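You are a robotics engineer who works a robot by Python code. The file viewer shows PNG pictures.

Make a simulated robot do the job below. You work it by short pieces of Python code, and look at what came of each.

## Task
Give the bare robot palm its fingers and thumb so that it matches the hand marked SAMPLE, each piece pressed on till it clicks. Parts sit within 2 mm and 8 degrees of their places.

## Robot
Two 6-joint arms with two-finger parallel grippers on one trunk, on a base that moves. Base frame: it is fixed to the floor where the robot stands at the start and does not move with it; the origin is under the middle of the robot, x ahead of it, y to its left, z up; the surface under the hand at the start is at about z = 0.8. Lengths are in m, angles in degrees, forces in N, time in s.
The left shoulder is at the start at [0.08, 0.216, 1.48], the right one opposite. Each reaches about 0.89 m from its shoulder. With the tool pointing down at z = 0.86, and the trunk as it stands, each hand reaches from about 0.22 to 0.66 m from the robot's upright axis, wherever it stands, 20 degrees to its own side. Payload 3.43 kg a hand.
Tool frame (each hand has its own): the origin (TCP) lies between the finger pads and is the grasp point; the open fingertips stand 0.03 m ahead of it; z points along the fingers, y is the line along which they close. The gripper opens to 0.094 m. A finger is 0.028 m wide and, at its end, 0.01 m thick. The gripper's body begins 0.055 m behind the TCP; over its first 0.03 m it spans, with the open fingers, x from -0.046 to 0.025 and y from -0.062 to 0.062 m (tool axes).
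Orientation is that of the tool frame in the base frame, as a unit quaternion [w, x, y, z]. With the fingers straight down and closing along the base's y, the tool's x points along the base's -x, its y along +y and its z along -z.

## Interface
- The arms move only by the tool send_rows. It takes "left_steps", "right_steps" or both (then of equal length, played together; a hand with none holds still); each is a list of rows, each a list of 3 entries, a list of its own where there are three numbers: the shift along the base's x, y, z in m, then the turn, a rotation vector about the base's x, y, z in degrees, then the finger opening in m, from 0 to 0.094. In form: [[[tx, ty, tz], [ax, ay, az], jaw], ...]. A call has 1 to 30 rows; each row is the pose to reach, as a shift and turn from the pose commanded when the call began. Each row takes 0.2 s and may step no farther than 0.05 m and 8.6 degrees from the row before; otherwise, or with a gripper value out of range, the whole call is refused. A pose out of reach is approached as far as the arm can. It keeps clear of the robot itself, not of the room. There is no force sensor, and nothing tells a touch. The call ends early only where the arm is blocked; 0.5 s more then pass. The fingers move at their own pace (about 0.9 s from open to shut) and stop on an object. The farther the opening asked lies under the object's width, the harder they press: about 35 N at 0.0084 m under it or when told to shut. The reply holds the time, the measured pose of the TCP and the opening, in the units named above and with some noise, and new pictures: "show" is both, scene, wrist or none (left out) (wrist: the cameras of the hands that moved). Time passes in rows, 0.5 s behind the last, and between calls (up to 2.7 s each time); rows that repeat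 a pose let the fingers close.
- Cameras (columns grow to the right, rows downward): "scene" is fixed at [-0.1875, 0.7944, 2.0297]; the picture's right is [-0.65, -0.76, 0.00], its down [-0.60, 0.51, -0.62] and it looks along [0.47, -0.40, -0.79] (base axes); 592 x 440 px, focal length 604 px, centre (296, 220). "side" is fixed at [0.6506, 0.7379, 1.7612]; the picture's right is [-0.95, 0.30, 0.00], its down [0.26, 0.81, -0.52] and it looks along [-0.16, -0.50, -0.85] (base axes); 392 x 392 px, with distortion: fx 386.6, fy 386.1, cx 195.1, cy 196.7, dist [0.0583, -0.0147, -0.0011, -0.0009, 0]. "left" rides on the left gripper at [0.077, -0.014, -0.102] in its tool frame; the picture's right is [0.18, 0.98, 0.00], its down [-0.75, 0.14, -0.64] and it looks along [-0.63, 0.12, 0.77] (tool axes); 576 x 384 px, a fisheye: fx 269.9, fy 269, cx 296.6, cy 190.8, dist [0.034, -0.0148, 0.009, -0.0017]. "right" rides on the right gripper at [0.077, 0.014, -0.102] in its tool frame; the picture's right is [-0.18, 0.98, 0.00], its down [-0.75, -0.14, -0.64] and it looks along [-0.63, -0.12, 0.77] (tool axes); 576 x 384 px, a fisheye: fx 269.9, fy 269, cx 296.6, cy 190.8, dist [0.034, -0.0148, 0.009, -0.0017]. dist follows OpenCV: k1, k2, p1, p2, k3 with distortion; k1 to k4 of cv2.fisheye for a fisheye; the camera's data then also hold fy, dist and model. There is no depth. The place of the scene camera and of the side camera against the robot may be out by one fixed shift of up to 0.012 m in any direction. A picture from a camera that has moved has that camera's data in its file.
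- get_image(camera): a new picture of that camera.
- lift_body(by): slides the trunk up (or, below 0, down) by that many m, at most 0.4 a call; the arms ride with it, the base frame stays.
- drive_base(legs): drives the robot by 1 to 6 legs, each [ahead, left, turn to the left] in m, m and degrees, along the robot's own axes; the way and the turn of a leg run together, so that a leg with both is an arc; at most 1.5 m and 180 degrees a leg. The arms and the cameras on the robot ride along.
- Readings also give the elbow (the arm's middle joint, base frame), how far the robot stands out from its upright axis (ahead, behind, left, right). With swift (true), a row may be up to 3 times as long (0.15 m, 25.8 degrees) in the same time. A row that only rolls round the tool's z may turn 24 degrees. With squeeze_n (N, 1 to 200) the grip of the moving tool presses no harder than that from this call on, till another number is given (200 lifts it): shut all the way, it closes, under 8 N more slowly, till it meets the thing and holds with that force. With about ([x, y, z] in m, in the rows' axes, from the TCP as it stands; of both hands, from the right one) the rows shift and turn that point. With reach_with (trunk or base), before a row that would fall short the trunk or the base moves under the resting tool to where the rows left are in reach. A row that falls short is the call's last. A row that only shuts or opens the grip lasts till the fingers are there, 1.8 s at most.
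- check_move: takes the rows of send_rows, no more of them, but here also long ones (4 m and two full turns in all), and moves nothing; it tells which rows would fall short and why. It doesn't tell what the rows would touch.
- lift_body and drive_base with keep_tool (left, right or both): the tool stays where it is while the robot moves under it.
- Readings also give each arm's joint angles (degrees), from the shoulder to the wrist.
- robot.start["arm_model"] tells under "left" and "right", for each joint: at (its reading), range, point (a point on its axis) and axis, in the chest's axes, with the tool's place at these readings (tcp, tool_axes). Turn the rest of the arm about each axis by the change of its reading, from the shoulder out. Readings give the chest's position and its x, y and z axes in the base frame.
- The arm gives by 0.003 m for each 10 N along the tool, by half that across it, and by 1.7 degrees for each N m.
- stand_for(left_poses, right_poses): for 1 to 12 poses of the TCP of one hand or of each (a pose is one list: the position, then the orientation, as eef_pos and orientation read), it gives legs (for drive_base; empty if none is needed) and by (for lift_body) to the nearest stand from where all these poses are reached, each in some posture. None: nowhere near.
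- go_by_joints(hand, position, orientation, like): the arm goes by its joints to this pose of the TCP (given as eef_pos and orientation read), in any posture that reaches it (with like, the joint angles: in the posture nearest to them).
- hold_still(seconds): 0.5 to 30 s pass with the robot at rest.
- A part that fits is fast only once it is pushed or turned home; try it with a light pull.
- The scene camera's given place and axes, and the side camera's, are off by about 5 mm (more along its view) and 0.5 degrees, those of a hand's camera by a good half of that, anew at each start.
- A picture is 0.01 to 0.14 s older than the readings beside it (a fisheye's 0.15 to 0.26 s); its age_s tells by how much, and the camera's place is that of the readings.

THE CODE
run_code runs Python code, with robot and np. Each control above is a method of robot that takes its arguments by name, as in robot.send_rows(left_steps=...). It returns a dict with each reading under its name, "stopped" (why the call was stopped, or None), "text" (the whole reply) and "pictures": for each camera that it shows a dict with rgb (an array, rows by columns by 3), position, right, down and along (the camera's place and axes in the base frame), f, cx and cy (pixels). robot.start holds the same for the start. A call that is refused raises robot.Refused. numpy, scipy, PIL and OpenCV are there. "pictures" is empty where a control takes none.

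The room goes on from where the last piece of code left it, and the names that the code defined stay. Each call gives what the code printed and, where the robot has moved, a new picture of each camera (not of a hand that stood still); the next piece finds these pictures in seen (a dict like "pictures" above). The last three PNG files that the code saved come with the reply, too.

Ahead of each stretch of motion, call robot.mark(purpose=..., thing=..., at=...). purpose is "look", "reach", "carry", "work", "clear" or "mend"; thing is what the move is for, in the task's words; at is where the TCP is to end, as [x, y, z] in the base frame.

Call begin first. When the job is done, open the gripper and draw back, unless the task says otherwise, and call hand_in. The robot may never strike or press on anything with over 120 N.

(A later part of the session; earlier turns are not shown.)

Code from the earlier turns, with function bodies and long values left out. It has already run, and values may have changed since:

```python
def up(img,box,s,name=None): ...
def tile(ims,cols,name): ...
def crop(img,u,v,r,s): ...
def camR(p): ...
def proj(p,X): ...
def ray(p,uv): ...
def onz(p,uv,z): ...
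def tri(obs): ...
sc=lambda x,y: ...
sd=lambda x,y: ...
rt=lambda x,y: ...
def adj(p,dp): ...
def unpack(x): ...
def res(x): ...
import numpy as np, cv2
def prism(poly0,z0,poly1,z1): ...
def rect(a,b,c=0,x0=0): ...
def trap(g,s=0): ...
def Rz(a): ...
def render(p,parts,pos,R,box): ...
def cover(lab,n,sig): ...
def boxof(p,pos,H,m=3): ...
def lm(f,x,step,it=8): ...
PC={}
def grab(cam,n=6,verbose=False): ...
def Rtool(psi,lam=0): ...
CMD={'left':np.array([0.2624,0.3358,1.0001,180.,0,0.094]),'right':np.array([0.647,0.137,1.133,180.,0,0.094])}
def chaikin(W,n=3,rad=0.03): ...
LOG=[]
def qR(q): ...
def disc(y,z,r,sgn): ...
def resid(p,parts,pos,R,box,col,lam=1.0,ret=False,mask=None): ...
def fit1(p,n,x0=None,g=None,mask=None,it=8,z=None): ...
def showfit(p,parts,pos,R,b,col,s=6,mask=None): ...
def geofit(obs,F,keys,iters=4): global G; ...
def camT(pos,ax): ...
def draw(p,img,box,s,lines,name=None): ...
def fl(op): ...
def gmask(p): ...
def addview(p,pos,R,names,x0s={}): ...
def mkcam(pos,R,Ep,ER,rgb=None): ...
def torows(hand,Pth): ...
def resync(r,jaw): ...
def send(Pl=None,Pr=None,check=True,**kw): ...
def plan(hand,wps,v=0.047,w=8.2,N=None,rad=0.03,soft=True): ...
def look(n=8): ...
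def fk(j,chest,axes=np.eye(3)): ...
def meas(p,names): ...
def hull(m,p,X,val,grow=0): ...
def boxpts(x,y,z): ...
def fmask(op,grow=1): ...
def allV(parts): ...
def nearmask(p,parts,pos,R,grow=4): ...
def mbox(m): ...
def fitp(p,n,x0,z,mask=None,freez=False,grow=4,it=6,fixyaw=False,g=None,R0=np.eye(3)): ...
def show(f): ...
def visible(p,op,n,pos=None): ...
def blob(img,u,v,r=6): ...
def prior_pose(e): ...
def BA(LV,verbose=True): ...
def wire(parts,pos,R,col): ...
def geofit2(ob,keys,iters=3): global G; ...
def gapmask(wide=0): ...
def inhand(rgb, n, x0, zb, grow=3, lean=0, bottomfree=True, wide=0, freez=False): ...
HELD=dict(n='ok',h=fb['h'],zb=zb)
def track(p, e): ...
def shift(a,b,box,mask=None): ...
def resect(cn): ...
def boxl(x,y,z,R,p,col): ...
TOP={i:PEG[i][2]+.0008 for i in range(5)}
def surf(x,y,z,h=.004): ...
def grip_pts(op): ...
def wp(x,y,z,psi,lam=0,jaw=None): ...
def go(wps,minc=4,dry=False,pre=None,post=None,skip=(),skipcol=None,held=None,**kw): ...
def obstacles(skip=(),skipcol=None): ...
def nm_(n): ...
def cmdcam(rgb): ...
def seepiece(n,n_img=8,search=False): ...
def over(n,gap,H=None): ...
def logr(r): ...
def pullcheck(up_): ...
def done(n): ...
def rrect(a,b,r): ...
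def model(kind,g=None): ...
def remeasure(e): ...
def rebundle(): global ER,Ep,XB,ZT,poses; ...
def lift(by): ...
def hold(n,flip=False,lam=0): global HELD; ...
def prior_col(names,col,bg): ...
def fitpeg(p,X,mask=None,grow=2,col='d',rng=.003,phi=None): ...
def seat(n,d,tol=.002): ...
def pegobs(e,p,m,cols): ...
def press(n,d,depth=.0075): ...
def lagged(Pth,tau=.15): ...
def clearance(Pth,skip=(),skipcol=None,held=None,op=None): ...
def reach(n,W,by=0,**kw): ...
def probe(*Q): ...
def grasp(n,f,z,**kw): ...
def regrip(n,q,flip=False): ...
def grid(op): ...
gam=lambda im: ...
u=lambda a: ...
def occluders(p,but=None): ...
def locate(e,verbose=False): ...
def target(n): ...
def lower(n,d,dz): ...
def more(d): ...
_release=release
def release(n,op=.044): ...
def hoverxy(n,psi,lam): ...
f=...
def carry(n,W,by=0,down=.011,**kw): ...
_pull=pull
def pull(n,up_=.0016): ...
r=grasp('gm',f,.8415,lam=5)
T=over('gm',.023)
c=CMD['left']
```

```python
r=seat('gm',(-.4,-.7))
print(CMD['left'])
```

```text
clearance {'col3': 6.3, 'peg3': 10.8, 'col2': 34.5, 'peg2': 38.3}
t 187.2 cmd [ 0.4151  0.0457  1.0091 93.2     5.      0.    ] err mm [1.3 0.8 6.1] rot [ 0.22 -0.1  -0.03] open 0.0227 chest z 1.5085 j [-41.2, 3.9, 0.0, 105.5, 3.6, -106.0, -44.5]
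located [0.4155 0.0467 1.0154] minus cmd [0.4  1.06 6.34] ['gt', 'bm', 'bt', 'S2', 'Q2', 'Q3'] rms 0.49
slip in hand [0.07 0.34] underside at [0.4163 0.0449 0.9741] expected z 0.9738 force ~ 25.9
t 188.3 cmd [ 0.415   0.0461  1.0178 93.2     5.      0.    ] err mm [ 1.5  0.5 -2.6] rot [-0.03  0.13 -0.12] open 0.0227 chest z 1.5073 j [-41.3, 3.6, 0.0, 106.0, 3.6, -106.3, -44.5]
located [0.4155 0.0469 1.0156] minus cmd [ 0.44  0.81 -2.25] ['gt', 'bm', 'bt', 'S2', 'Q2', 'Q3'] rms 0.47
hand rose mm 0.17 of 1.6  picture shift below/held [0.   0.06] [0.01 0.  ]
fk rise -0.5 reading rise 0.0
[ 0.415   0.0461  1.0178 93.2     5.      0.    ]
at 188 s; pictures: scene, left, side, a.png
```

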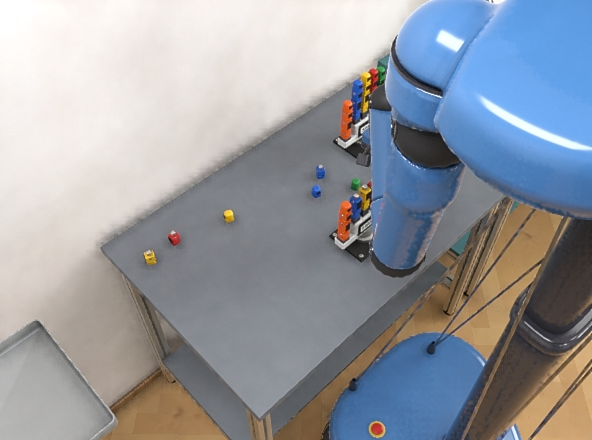

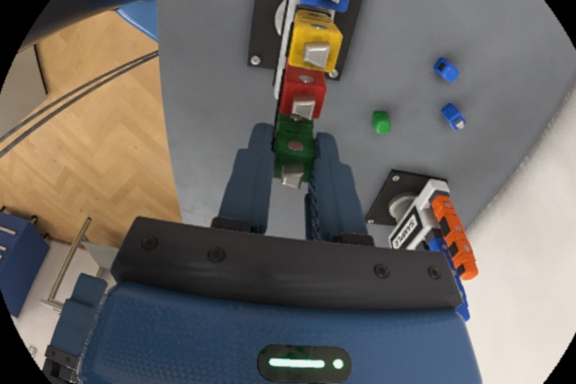

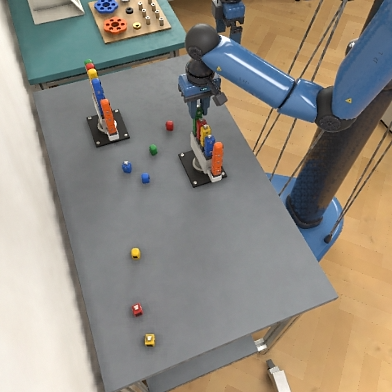

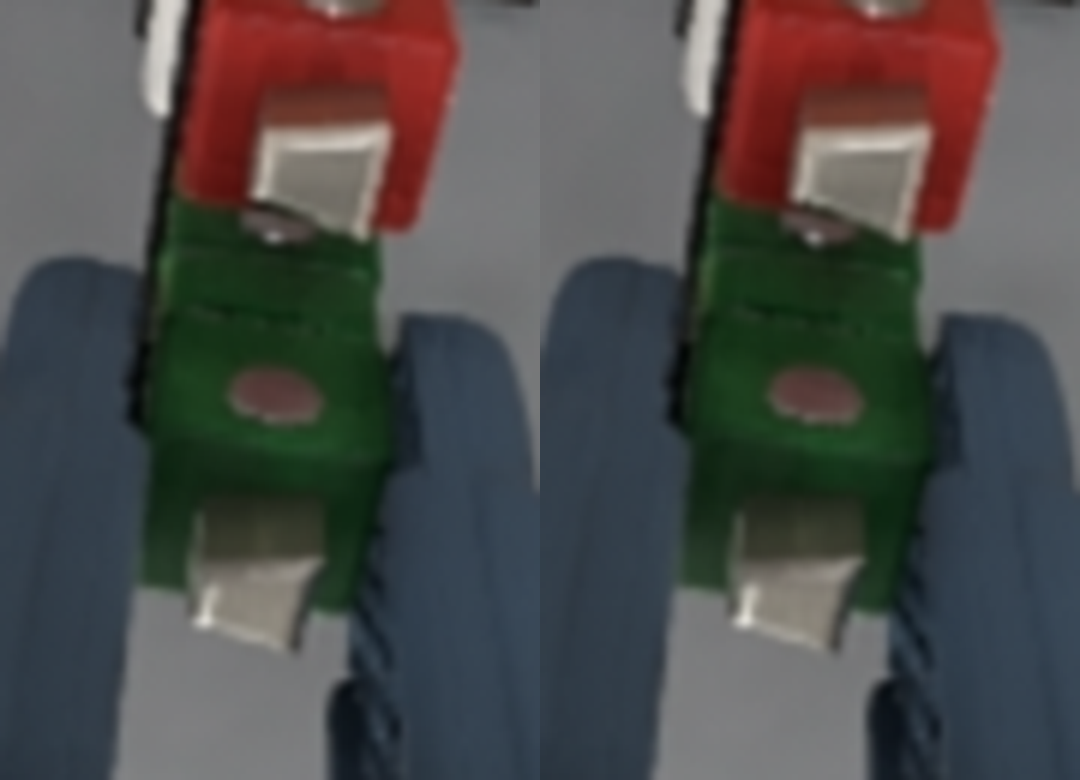

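```python
import inspect
done('gm')
c=CMD['left'];h=hoverxy('rm',182,-5);print(h)
W=[wp(.413,.075,1.04,93.2,5,.044),wp(.43,.15,1.058,100,5,.044),wp(.52,.28,1.065,135,0,.044),wp(*h,1.065,182,-5,.044)]
print(probe(*W))
go(W,dry=True,rad=.02)
```

```text
column 4 top 1.0137 [('gk', False, array([0.4166, 0.0443])), ('gl', False, array([0.4167, 0.0445])), ('gm', False, array([0.4163, 0.0449]))]
[0.7066 0.4596]
row 3, 4 (row 3: joint 5 at its end (1 is at the shoulder); short by 0.137 m and 30.0 degrees; another posture of the arm reaches the last pose; with reach_with the robot looks for a place from which the rows are in reach)
rows 16 clearance {'col4': -3.2, 'peg4': 4.3, 'peg3': 4.8, 'col3': 7.1}
left hand would fall short: row 5, 6, 7, 8, 9 (row 5: joint 5 at its end (1 is at the shoulder); short by 0.034 m and 8.0 degrees; another posture of the arm reaches the last pose; with reach_with the robot looks for a place from which the rows are in reach)
at 188 s; pictures: scene, side
```

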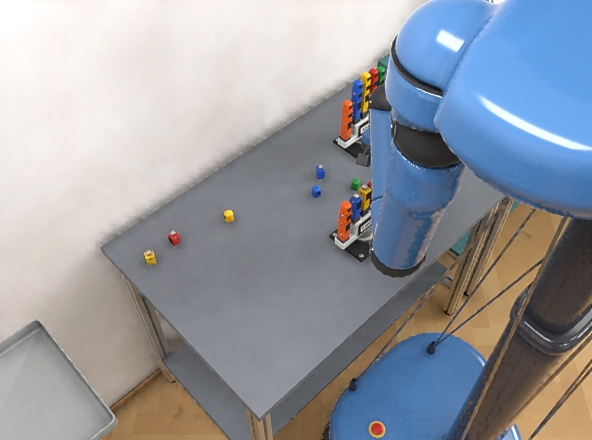

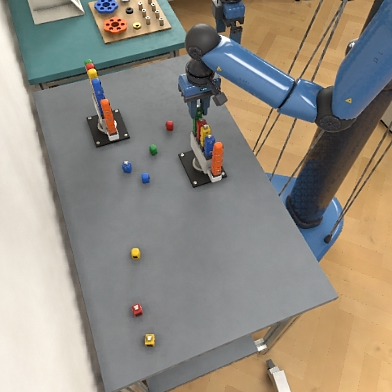

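```python
sv=CMD['left'].copy()
W=[wp(.414,.082,1.044,93.2,5,.044),wp(.48,.125,1.052,103,5,.044),wp(.60,.27,1.06,135,0,.044),wp(*h,1.065,182,-5,.044)]
print(probe(*W))
CMD['left'][5]=.044
go(W,dry=True,rad=.02)
CMD['left']=sv
```

```text
every row is in reach
rows 16 clearance {'col4': 5.8, 'col3': 10.7, 'peg4': 13.5, 'peg2': 13.7}
every row is in reach
at 188 s; pictures: scene, side
```

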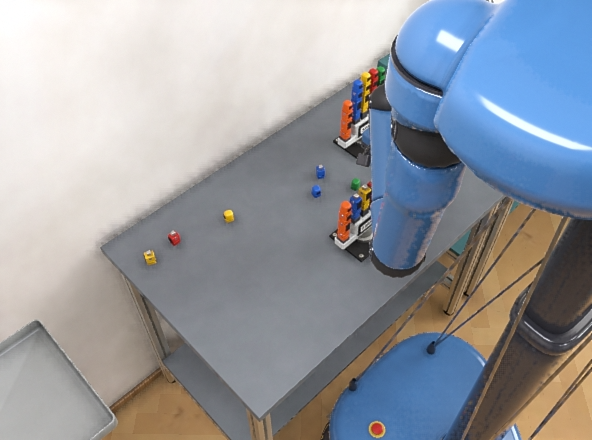

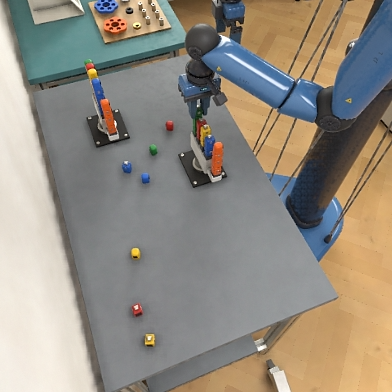

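```python
print(probe(*W,wp(*h,1.0195,182,-5,.044)))
if 'every' in probe(*W,wp(*h,1.0195,182,-5,.044)):
    release('gm')
    f=reach('rm',W,by=-.18,rad=.02)
```

```text
every row is in reach
t 189.2 cmd [ 0.4151  0.046   1.0157 93.2     5.      0.044 ] err mm [ 1.8  0.3 -0.5] rot [-0.03 -0.03 -0.12] open 0.0438 chest z 1.5095 j [-41.2, 3.7, 0.0, 105.9, 3.7, -106.2, -44.5]
free offset [1.17 0.49 0.27] ['gt', 'bm', 'bt', 'S2'] -> the pull was mm 2.52
rows 16 clearance {'col4': 6.0, 'col3': 9.9, 'peg2': 13.3, 'peg4': 13.8}
t 192.7 cmd [  0.7066   0.4596   1.065  182.      -5.       0.044 ] err mm [1.7 0.2 0.3] rot [-0.27  0.15 -0.27] open 0.0438 chest z 1.5095 j [14.5, 47.1, 0.0, 46.0, -0.8, -98.2, -12.7]
t 195.4 lift -0.18 err [ 0.9 -0.2  0.6] chest 1.3275 [-0.659, 0.181]
rm seen at [ 0.7036  0.46   95.1133] map [ 0.7048  0.4596 91.9901] rms 8.6
at 195 s; pictures: scene, right, left, side, a.png
```

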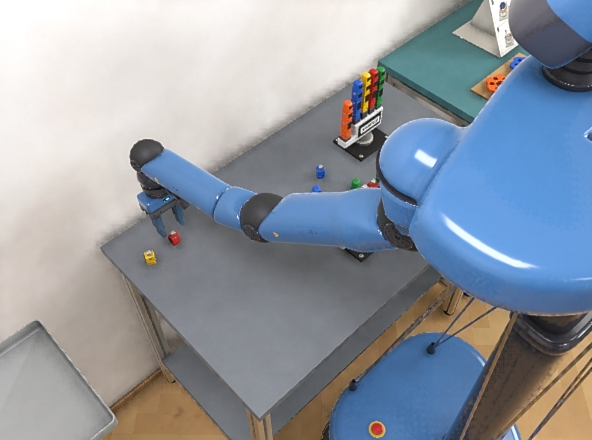

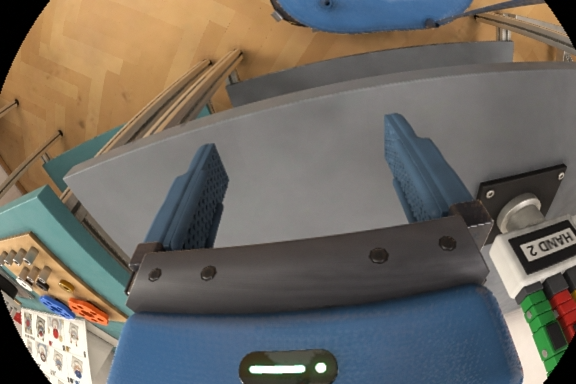

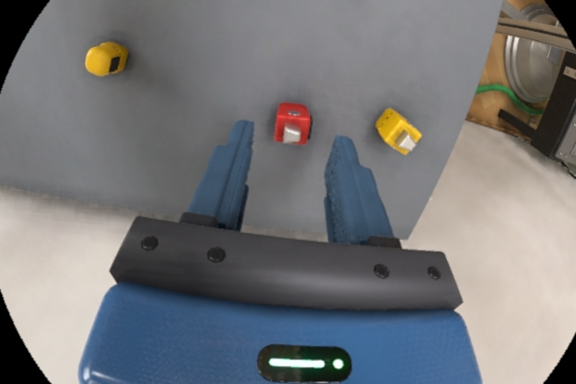

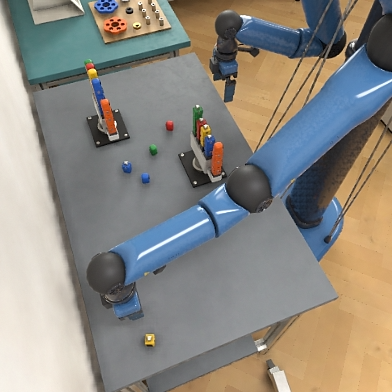

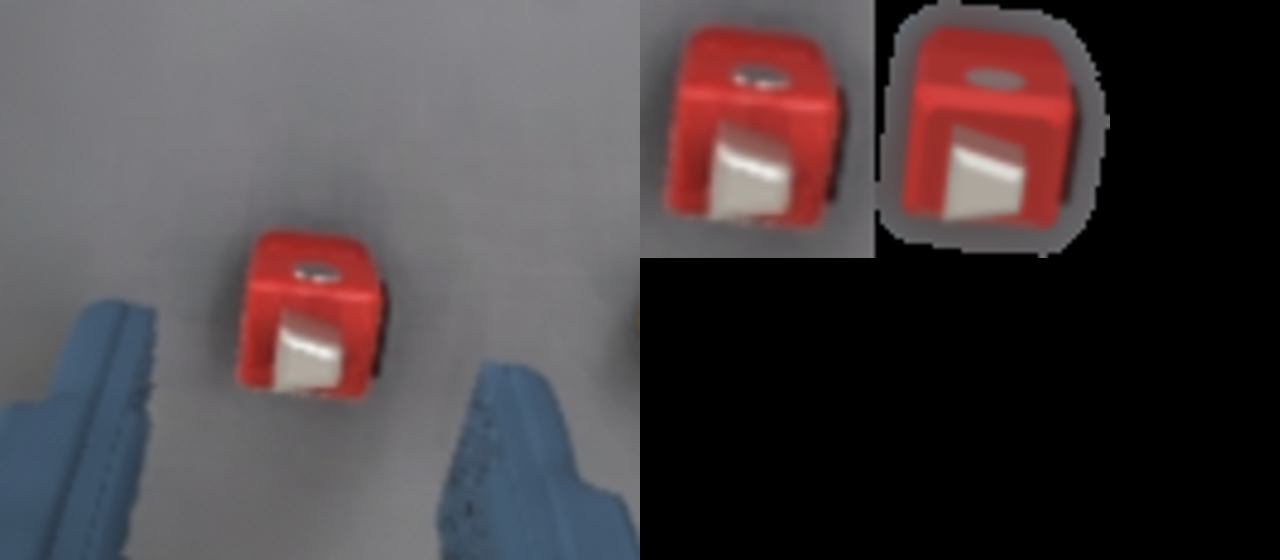

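```python
r=grasp('rm',f,.8415,flip=True,lam=-5)
if not r['stopped']:
    hold('rm',flip=True,lam=-5)
    T=over('rm',.023);print(T)
```

```text
rows 5 clearance {'ym': 22.0, 'yt': 96.3}
t 197.6 cmd [  0.7053   0.4609   0.8415 185.1133  -5.       0.    ] err mm [ 1.9  0.8 -0.6] rot [-0.26  0.15 -0.28] open 0.0225 chest z 1.3274 j [14.8, 49.0, 0.0, 34.5, -0.6, -88.7, -9.8]
located [0.7059 0.4614 0.8405] minus cmd [ 0.55  0.55 -1.  ] ['ym', 'yt'] rms 0.27
zb cmd/located 0.0413 0.0407 in hand [ -0.7686  -0.9916 -41.0765] free z [ -0.9054  -1.0603 -40.8503] inner [ -0.7732  -1.0504 -41.0765] rms 12.8 opening 0.0225
[np.float64(0.41389117441116047), np.float64(0.07421204355382902), np.float64(1.0567970430777245), 273.2, -5, 0]
at 198 s; pictures: scene, left, side, a.png
```

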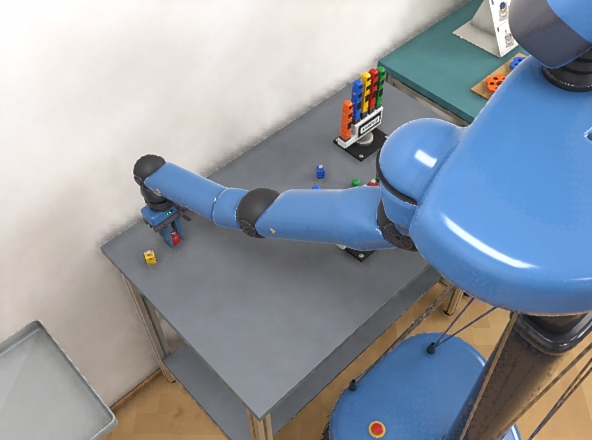

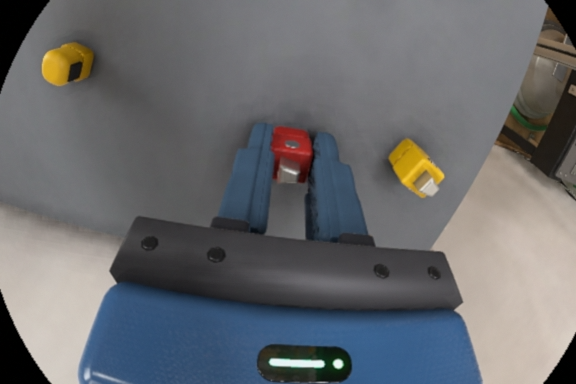

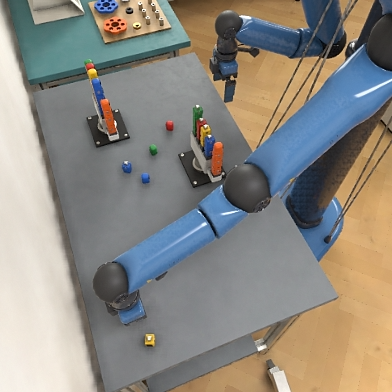

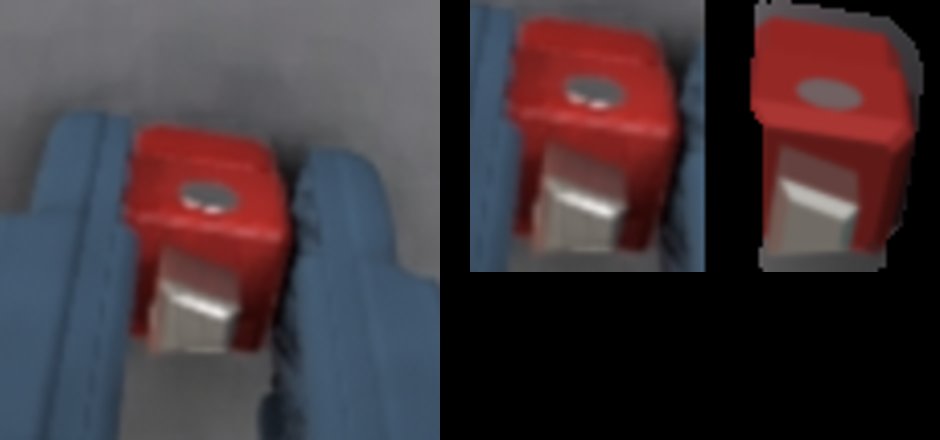

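```python
T=over('rm',.022)
o=carry('rm',[wp(.60,.26,1.05,228,-5),wp(.48,.095,T[2],270,-5),T],by=.18,down=.011,rad=.04)
```

```text
t 200.4 lift 0.18 err [ 1.   0.1 -0.3] chest 1.5074 [-0.839, 0.001]
rows 17 clearance {'col4': 9.2, 'peg4': 9.6, 'peg3': 11.0, 'peg2': 14.8}
t 203.9 cmd [  0.4139   0.0742   1.0448 273.2     -5.       0.    ] err mm [ 1.8  1.  -1.7] rot [-0.09 -0.43 -0.02] open 0.0225 chest z 1.5074 j [-37.8, 1.8, 0.0, 113.5, 3.9, -111.6, 132.6]
slip in hand mm [-0.54  0.11] opening 0.0225
located [0.4154 0.0748 1.0444] minus cmd [ 1.51  0.54 -0.41] ['bm', 'bt', 'yt', 'S2', 'S3', 'Q4'] rms 0.58
needed shift mm {'map': [-1.77, -0.54], 'body': [-1.73, -0.52], 'nb4': [-1.76, -0.42]} gap 0.0106
at 204 s; pictures: scene, right, left, side, b.png
```

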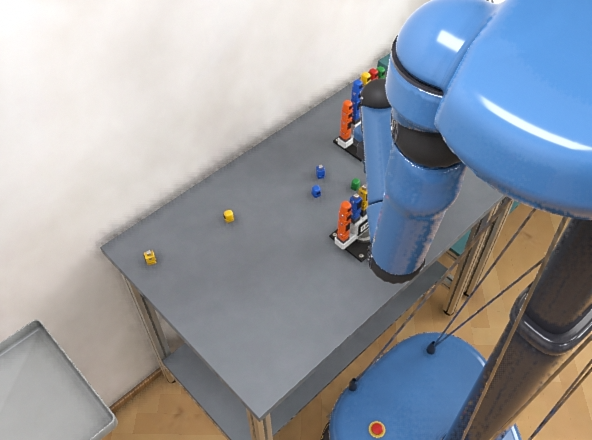

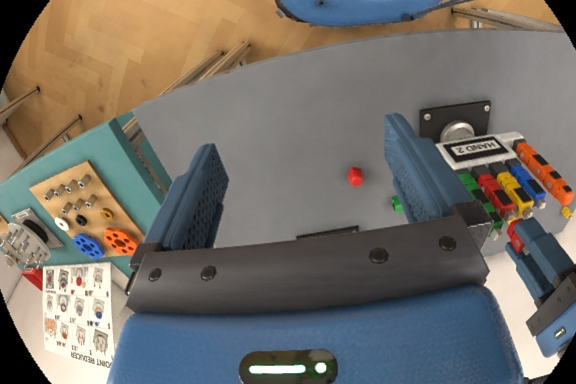

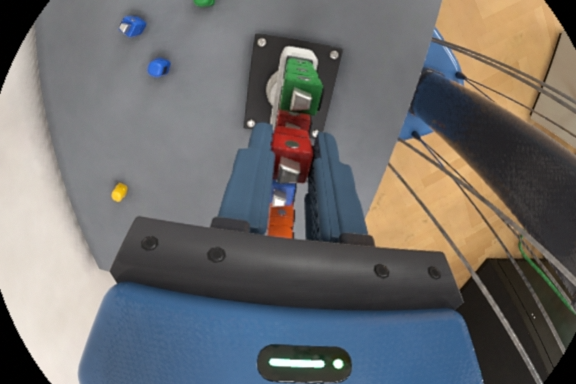

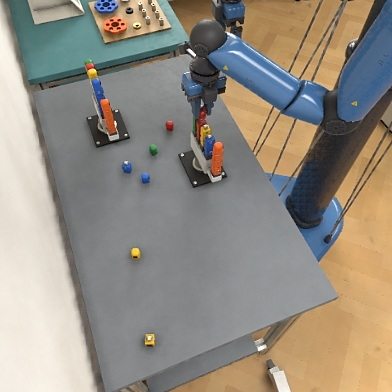

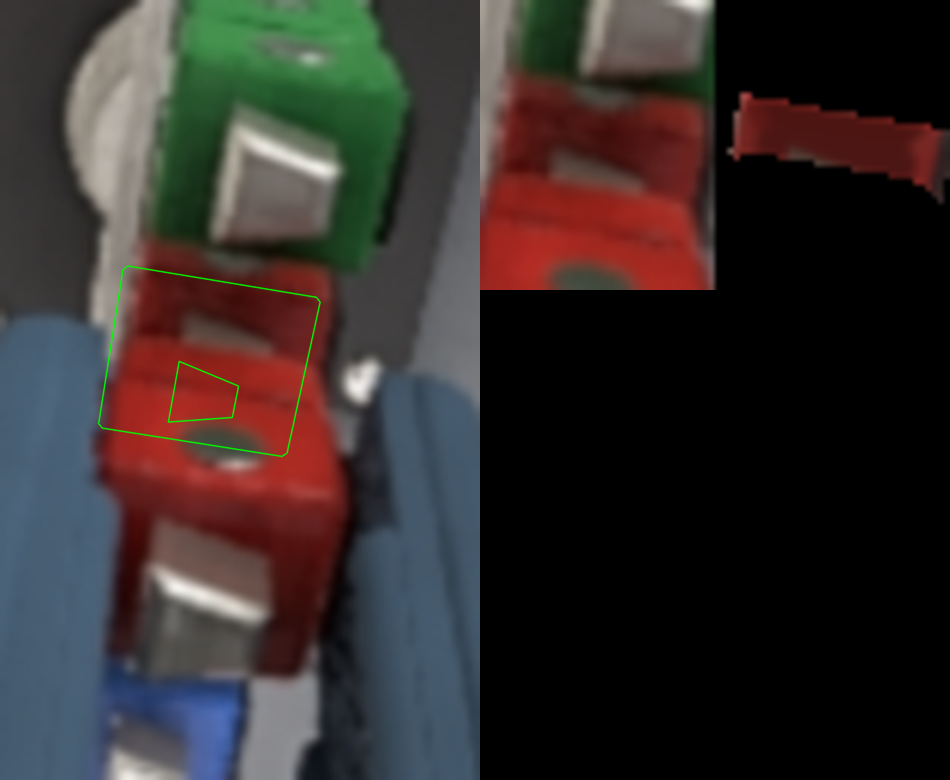

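```python
r=seat('rm',(-1.7,-.3))
```

```text
clearance {'col4': 2.9, 'col2': 7.4, 'peg4': 8.4, 'peg2': 11.3}
t 205.2 cmd [  0.4122   0.0736   1.0171 273.2     -5.       0.    ] err mm [2.2 1.3 8.2] rot [-0.17 -0.83  0.24] open 0.0225 chest z 1.5072 j [-38.2, 0.9, 0.0, 110.8, 3.5, -107.8, 132.7]
located [0.4133 0.0741 1.0254] minus cmd [1.14 0.47 8.25] ['bm', 'bt', 'yt', 'S2', 'S3', 'Q4'] rms 0.57
slip in hand [-0.56  0.02] underside at [0.4148 0.0734 0.9843] expected z 0.9831 force ~ 28.9
t 206.3 cmd [  0.4122   0.074    1.0273 273.2     -5.       0.    ] err mm [ 2.5  1.  -1.9] rot [-0.01 -0.51  0.07] open 0.0225 chest z 1.508 j [-38.2, 0.6, 0.0, 111.4, 3.6, -108.1, 132.7]
located [0.4135 0.0741 1.0254] minus cmd [ 1.27  0.15 -1.84] ['bm', 'bt', 'yt', 'S2', 'S3', 'Q4'] rms 0.46
hand rose mm 0.07 of 1.6  picture shift below/held [-0.   -0.22] [0.01 0.01]
fk rise 2.2 reading rise 0.1
at 206 s; pictures: scene, left, side, a.png
```

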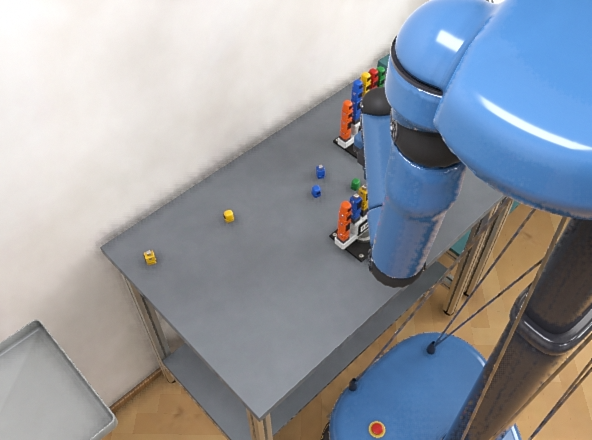

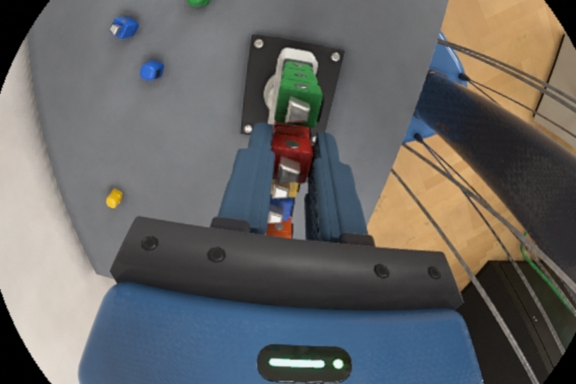

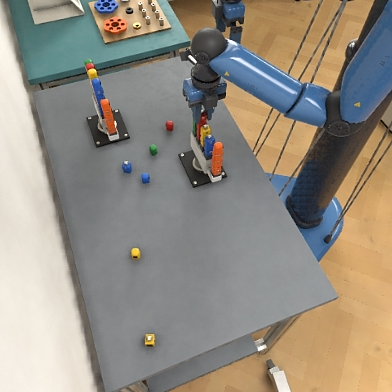

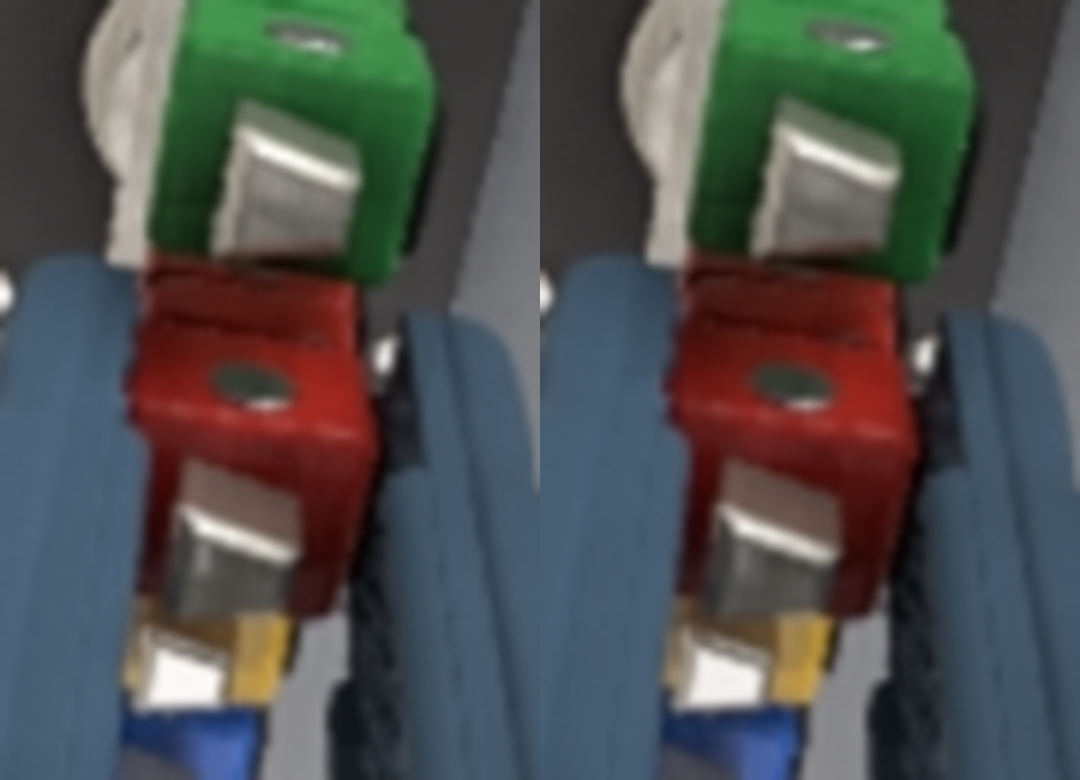

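```python
h=hoverxy('ym',163,-5);by=-.195
W=[wp(.412,.112,1.044,273.2,-5,.044),wp(.48,.155,1.052,262,-5,.044),wp(.60,.33,1.065,215,-5,.044),wp(*h,.885-by,163,-5,.044)]
p1=probe(*W,wp(*h,.8395-by,163,-5,.044));print(p1)
if 'every' in p1:
    done('rm');release('rm')
    f=reach('ym',W,by=by,rad=.02)
```

```text
row 3 (row 3: joint 5 at its end (1 is at the shoulder); short by 0.165 m and 36.0 degrees; another posture of the arm reaches the last pose; with reach_with the robot looks for a place from which the rows are in reach)
at 206 s; pictures: scene, side
```

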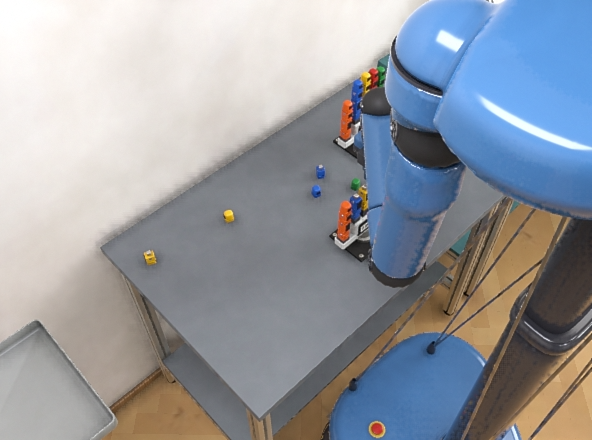

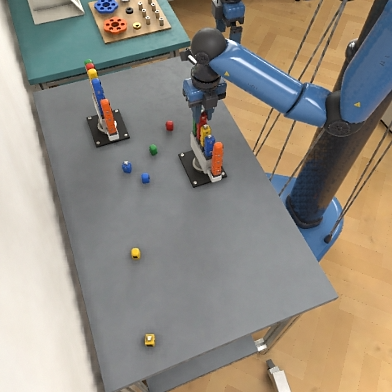

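```python
sv=CMD['left'].copy();svT=dict(TOP);TOP[3]=1.0232
for W in ([wp(.412,.110,1.040,273.2,-7,.044),wp(.48,.135,1.046,266,-7,.044),wp(.62,.32,1.06,215,-5,.044),wp(*h,.885-by,163,-5,.044)],):
    print(probe(*W,wp(*h,.8395-by,163,-5,.044)))
    CMD['left'][5]=.044
    go(W,dry=True,rad=.02)
    CMD['left']=sv.copy()
TOP.update(svT)
```

```text
every row is in reach
rows 18 clearance {'col3': 2.5, 'col4': 8.2, 'peg3': 10.9, 'peg2': 11.0}
every row is in reach
at 206 s; pictures: scene, side
```

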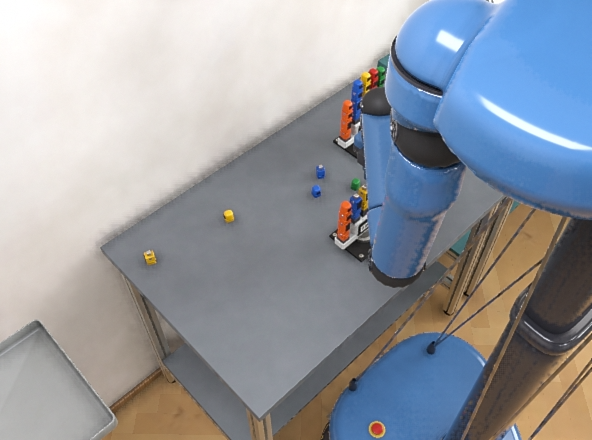

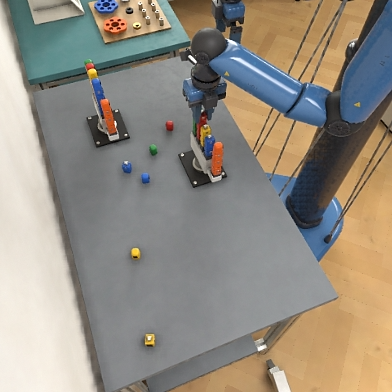

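```python
W=[wp(.411,.120,1.042,273.2,-8,.044),wp(.48,.145,1.046,266,-7,.044),wp(.62,.32,1.06,215,-5,.044),wp(*h,.885-by,163,-5,.044)]
p1=probe(*W,wp(*h,.8395-by,163,-5,.044));print(p1)
TOP[3]=1.0232;CMD['left'][5]=.044
cl=clearance(plan('left',W,rad=.02));print(cl)
CMD['left']=sv.copy();TOP.update(svT)
if 'every' in p1 and min(cl.values())>5:
    done('rm');TOP[3]-=.0007;release('rm')
    f=reach('ym',W,by=by,rad=.02)
```

```text
every row is in reach
{'col3': 6.6, 'col4': 8.2, 'col2': 12.3, 'peg2': 13.7}
column 3 top 1.0239 [('rk', False, array([0.4154, 0.0727])), ('rl', False, array([0.4151, 0.0736])), ('rm', True, array([0.4148, 0.0734]))]
t 207.2 cmd [  0.4122   0.0739   1.0252 273.2     -5.       0.044 ] err mm [ 0.7 -0.4 -0.2] rot [ 0.39 -0.26 -0.03] open 0.0438 chest z 1.5086 j [-38.4, 1.0, 0.0, 110.9, 3.6, -108.6, 132.9]
free offset [ 0.22 -1.19  0.68] ['bm', 'bt', 'yt', 'S2', 'S3'] -> the pull was mm 2.52
rows 18 clearance {'col3': 6.8, 'col4': 8.2, 'col2': 10.8, 'peg2': 13.4}
t 211.1 cmd [  0.6941   0.5363   1.08   163.      -5.       0.044 ] err mm [ 1.5  0.4 -0.1] rot [-0.4   0.04 -0.25] open 0.0438 chest z 1.5085 j [21.2, 49.8, 0.0, 43.7, -2.8, -97.6, -38.7]
t 214.1 lift -0.195 err [ 2.8  0.3 -0.1] chest 1.3122 [-0.644, 0.196]
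ym seen at [ 0.6903  0.5367 71.0745] map [ 0.6925  0.5368 73.2489] rms 9.3
at 214 s; pictures: scene, right, left, side, a.png
```

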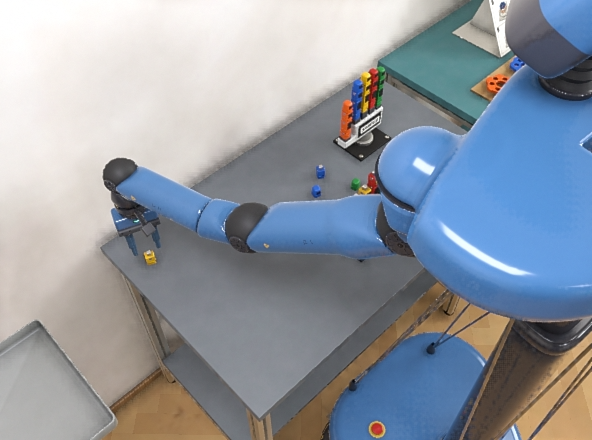

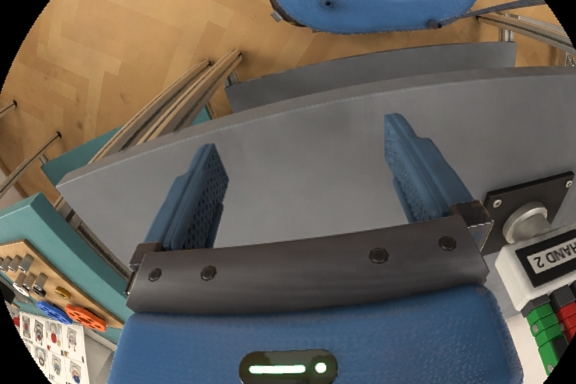

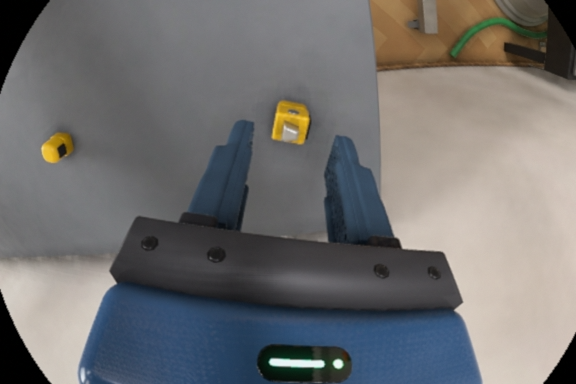

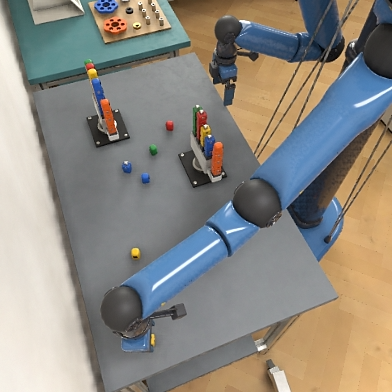

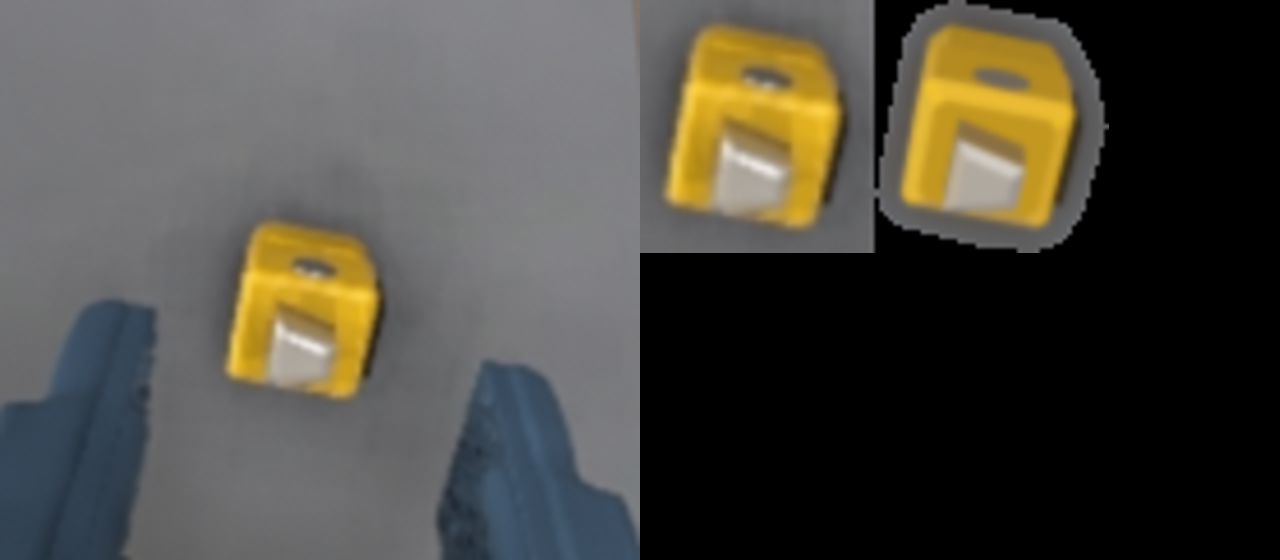

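```python
dz=1.508-1.3122
for lam in(-5,-6,-7,-8):
  for gap in (.022,.018,.014):
    z=TOP[2]+gap+.041-dz
    print(lam,gap,probe(wp(.60,.26,z,228,lam),wp(.48,.115,z,270,lam),wp(.4125,.1035,z,273.2,lam))[:90])
```

```text
-5 0.022 every row is in reach
-5 0.018 every row is in reach
-5 0.014 every row is in reach
-6 0.022 every row is in reach
-6 0.018 every row is in reach
-6 0.014 every row is in reach
-7 0.022 every row is in reach
-7 0.018 every row is in reach
-7 0.014 every row is in reach
-8 0.022 every row is in reach
-8 0.018 every row is in reach
-8 0.014 every row is in reach
at 214 s; pictures: scene, side
```

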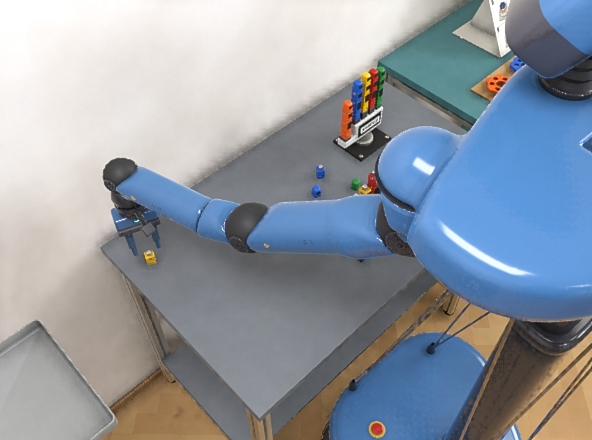

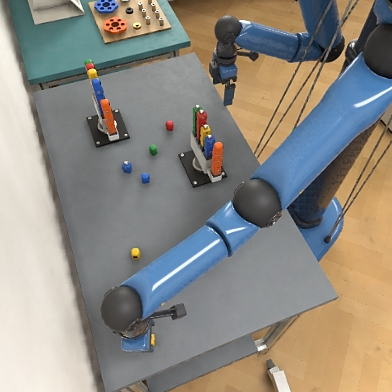

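```python
r=grasp('ym',f,.8415,flip=True,lam=-5)
if not r['stopped']:
    hold('ym',flip=True,lam=-5)
    T=over('ym',.021);print(T)
    W=[wp(.62,.30,1.045,215,-5),wp(.48,.115,T[2],270,-5),T]
    print(robot.check_move(left_steps=torows('left',plan('left',[np.array(w)-[0,0,.195,0,0,0] for w in W],soft=False,rad=.04)))['text'])
```

```text
rows 5 clearance {}
t 215.9 cmd [  0.6921   0.5368   0.8415 161.0745  -5.       0.    ] err mm [ 4.2  1.6 -0.1] rot [-0.45  0.19  0.04] open 0.0229 chest z 1.3122 j [21.3, 51.6, 0.0, 32.3, -3.0, -87.9, -40.0]
located [0.6946 0.5388 0.841 ] minus cmd [ 2.43  2.   -0.46] ['yt'] rms 0.47
zb cmd/located 0.0413 0.0412 in hand [ -0.9374  -0.9169 -41.239 ] free z [ -2.0763  -1.1825 -39.0215] inner [ -0.9235  -0.9187 -41.239 ] rms 11.6 opening 0.0229
[np.float64(0.4124873285018316), np.float64(0.10333529707049331), np.float64(1.0599719369557195), 273.2, -5, 0]
every row is in reach
at 216 s; pictures: scene, left, side, a.png
```

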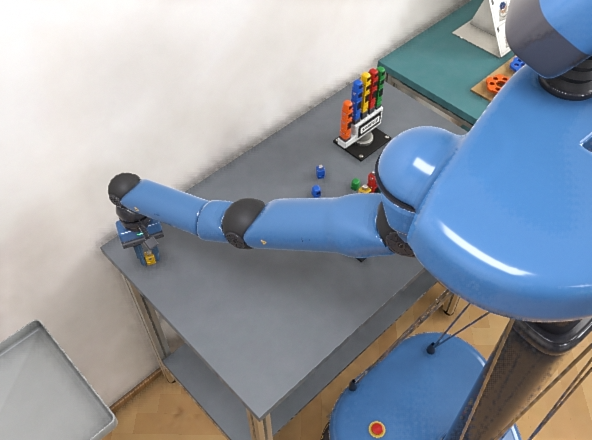

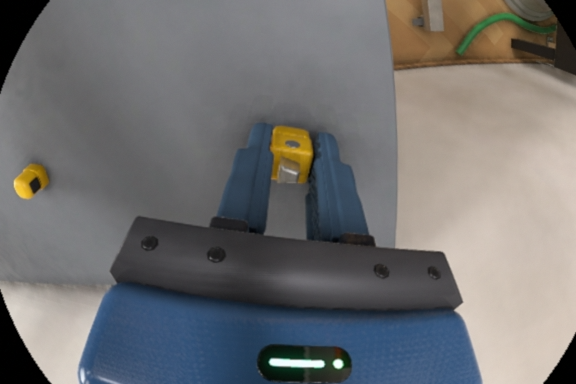

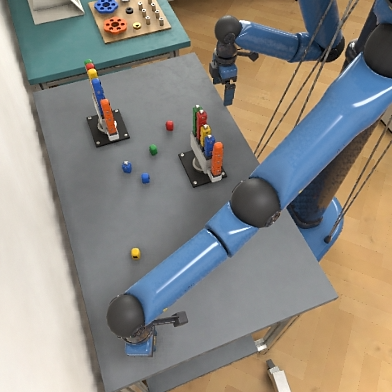

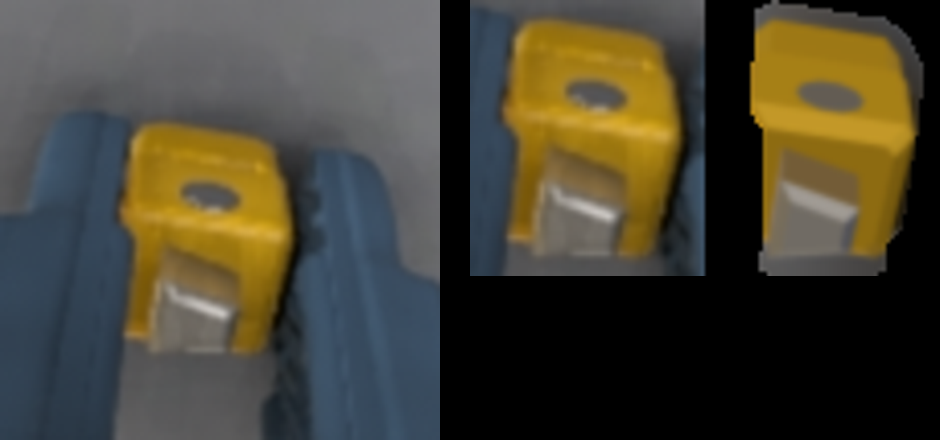

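```python
T=over('ym',.021);T[0]-=.001
o=carry('ym',[wp(.62,.30,1.045,215,-5),wp(.48,.118,T[2],270,-5),T],by=.195,down=.011,rad=.04)
```

```text
t 218.9 lift 0.195 err [ 3.4  0.7 -0.9] chest 1.5087 [-0.839, 0.001]
rows 20 clearance {'col3': 7.8, 'peg3': 8.8, 'peg2': 10.0, 'col2': 20.0}
t 223.0 cmd [  0.4115   0.1033   1.049  273.2     -5.       0.    ] err mm [0.3 1.8 0. ] rot [-0.26 -0.29 -0.27] open 0.0229 chest z 1.5075 j [-33.9, -0.8, 0.0, 117.4, 4.4, -113.2, 128.7]
slip in hand mm [-0.3   0.01] opening 0.0229
located [0.4132 0.1041 1.0493] minus cmd [1.73 0.76 0.3 ] ['bt', 'yt', 'S1', 'S3', 'Q3', 'Q4'] rms 0.37
needed shift mm {'map': [-0.85, -0.67], 'nb3': [-0.93, -0.7], 'nb4': [-0.84, -0.55]} gap 0.0103
at 223 s; pictures: scene, right, left, side, b.png
```

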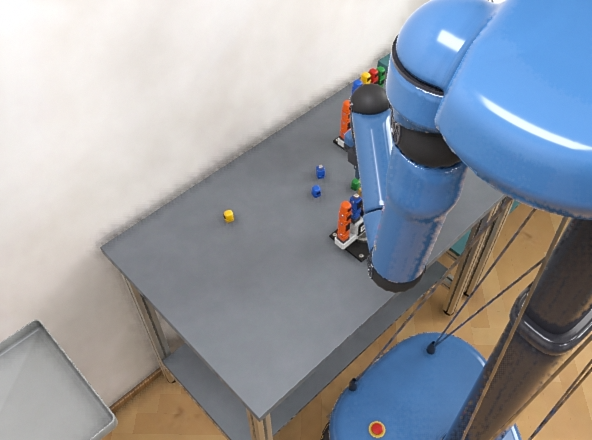

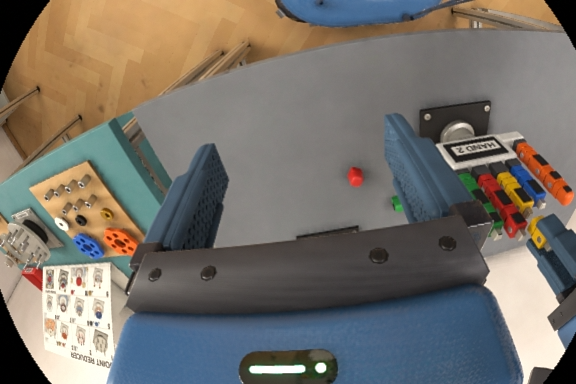

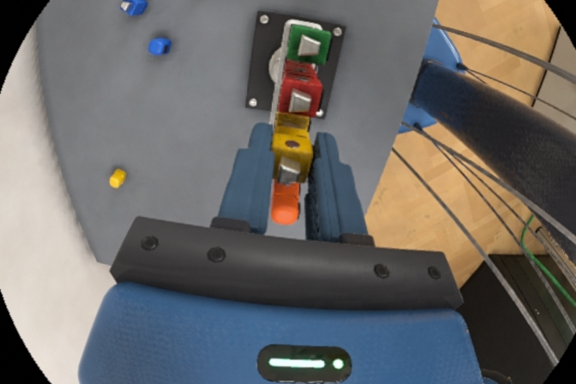

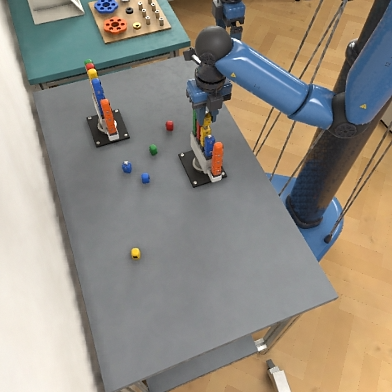

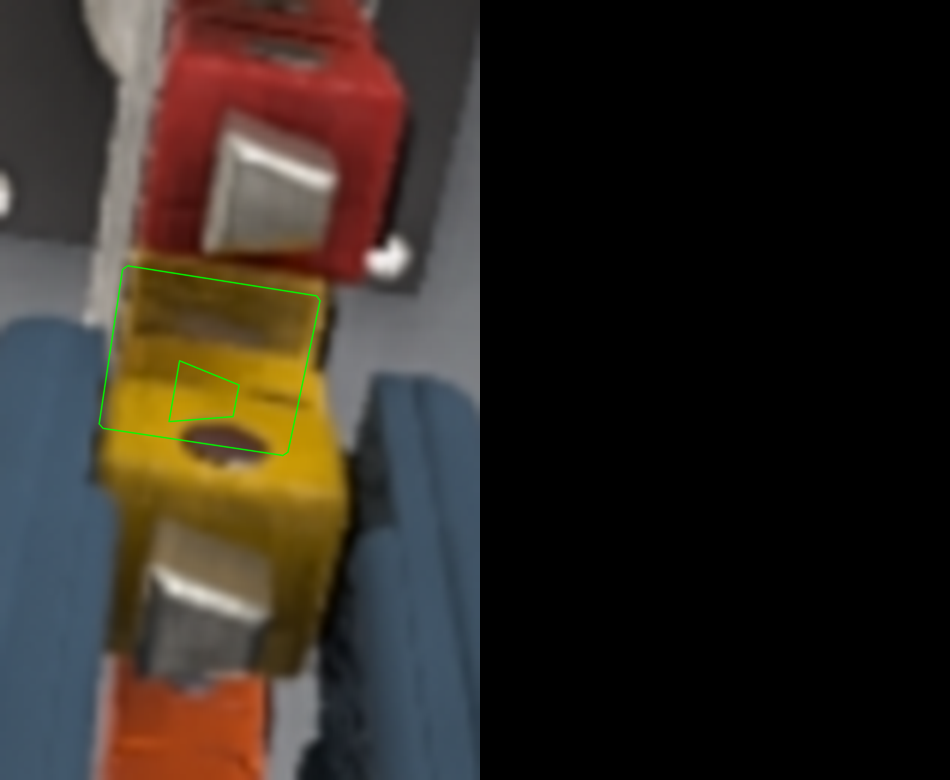

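```python
r=seat('ym',(-.9,-.5))
```

```text
clearance {'col3': 2.5, 'peg3': 8.0, 'peg1': 12.3, 'col1': 13.0}
t 224.4 cmd [  0.4106   0.1025   1.0216 273.2     -5.       0.    ] err mm [1.6 2.4 7.8] rot [ 0.07 -0.44 -0.34] open 0.0229 chest z 1.5084 j [-34.1, -1.6, 0.0, 114.2, 4.0, -109.3, 128.5]
located [0.4124 0.1035 1.0291] minus cmd [1.75 0.96 7.54] ['bt', 'yt', 'S1', 'S3', 'Q3', 'Q4'] rms 0.47
slip in hand [-0.39  0.01] underside at [0.4135 0.1027 0.9879] expected z 0.9881 force ~ 24.1
t 225.4 cmd [  0.4106   0.1029   1.0307 273.2     -5.       0.    ] err mm [ 1.9  2.2 -1.2] rot [ 0.06 -0.12 -0.36] open 0.0229 chest z 1.5084 j [-34.1, -1.8, 0.0, 114.6, 4.2, -109.6, 128.5]
located [0.4125 0.1036 1.0295] minus cmd [ 1.95  0.74 -1.19] ['bt', 'yt', 'S1', 'S3', 'Q3', 'Q4'] rms 0.47
hand rose mm 0.36 of 1.6  picture shift below/held [ 0.08 -0.51] [0.01 0.01]
fk rise 1.0 reading rise 0.1
at 225 s; pictures: scene, left, side, a.png
```

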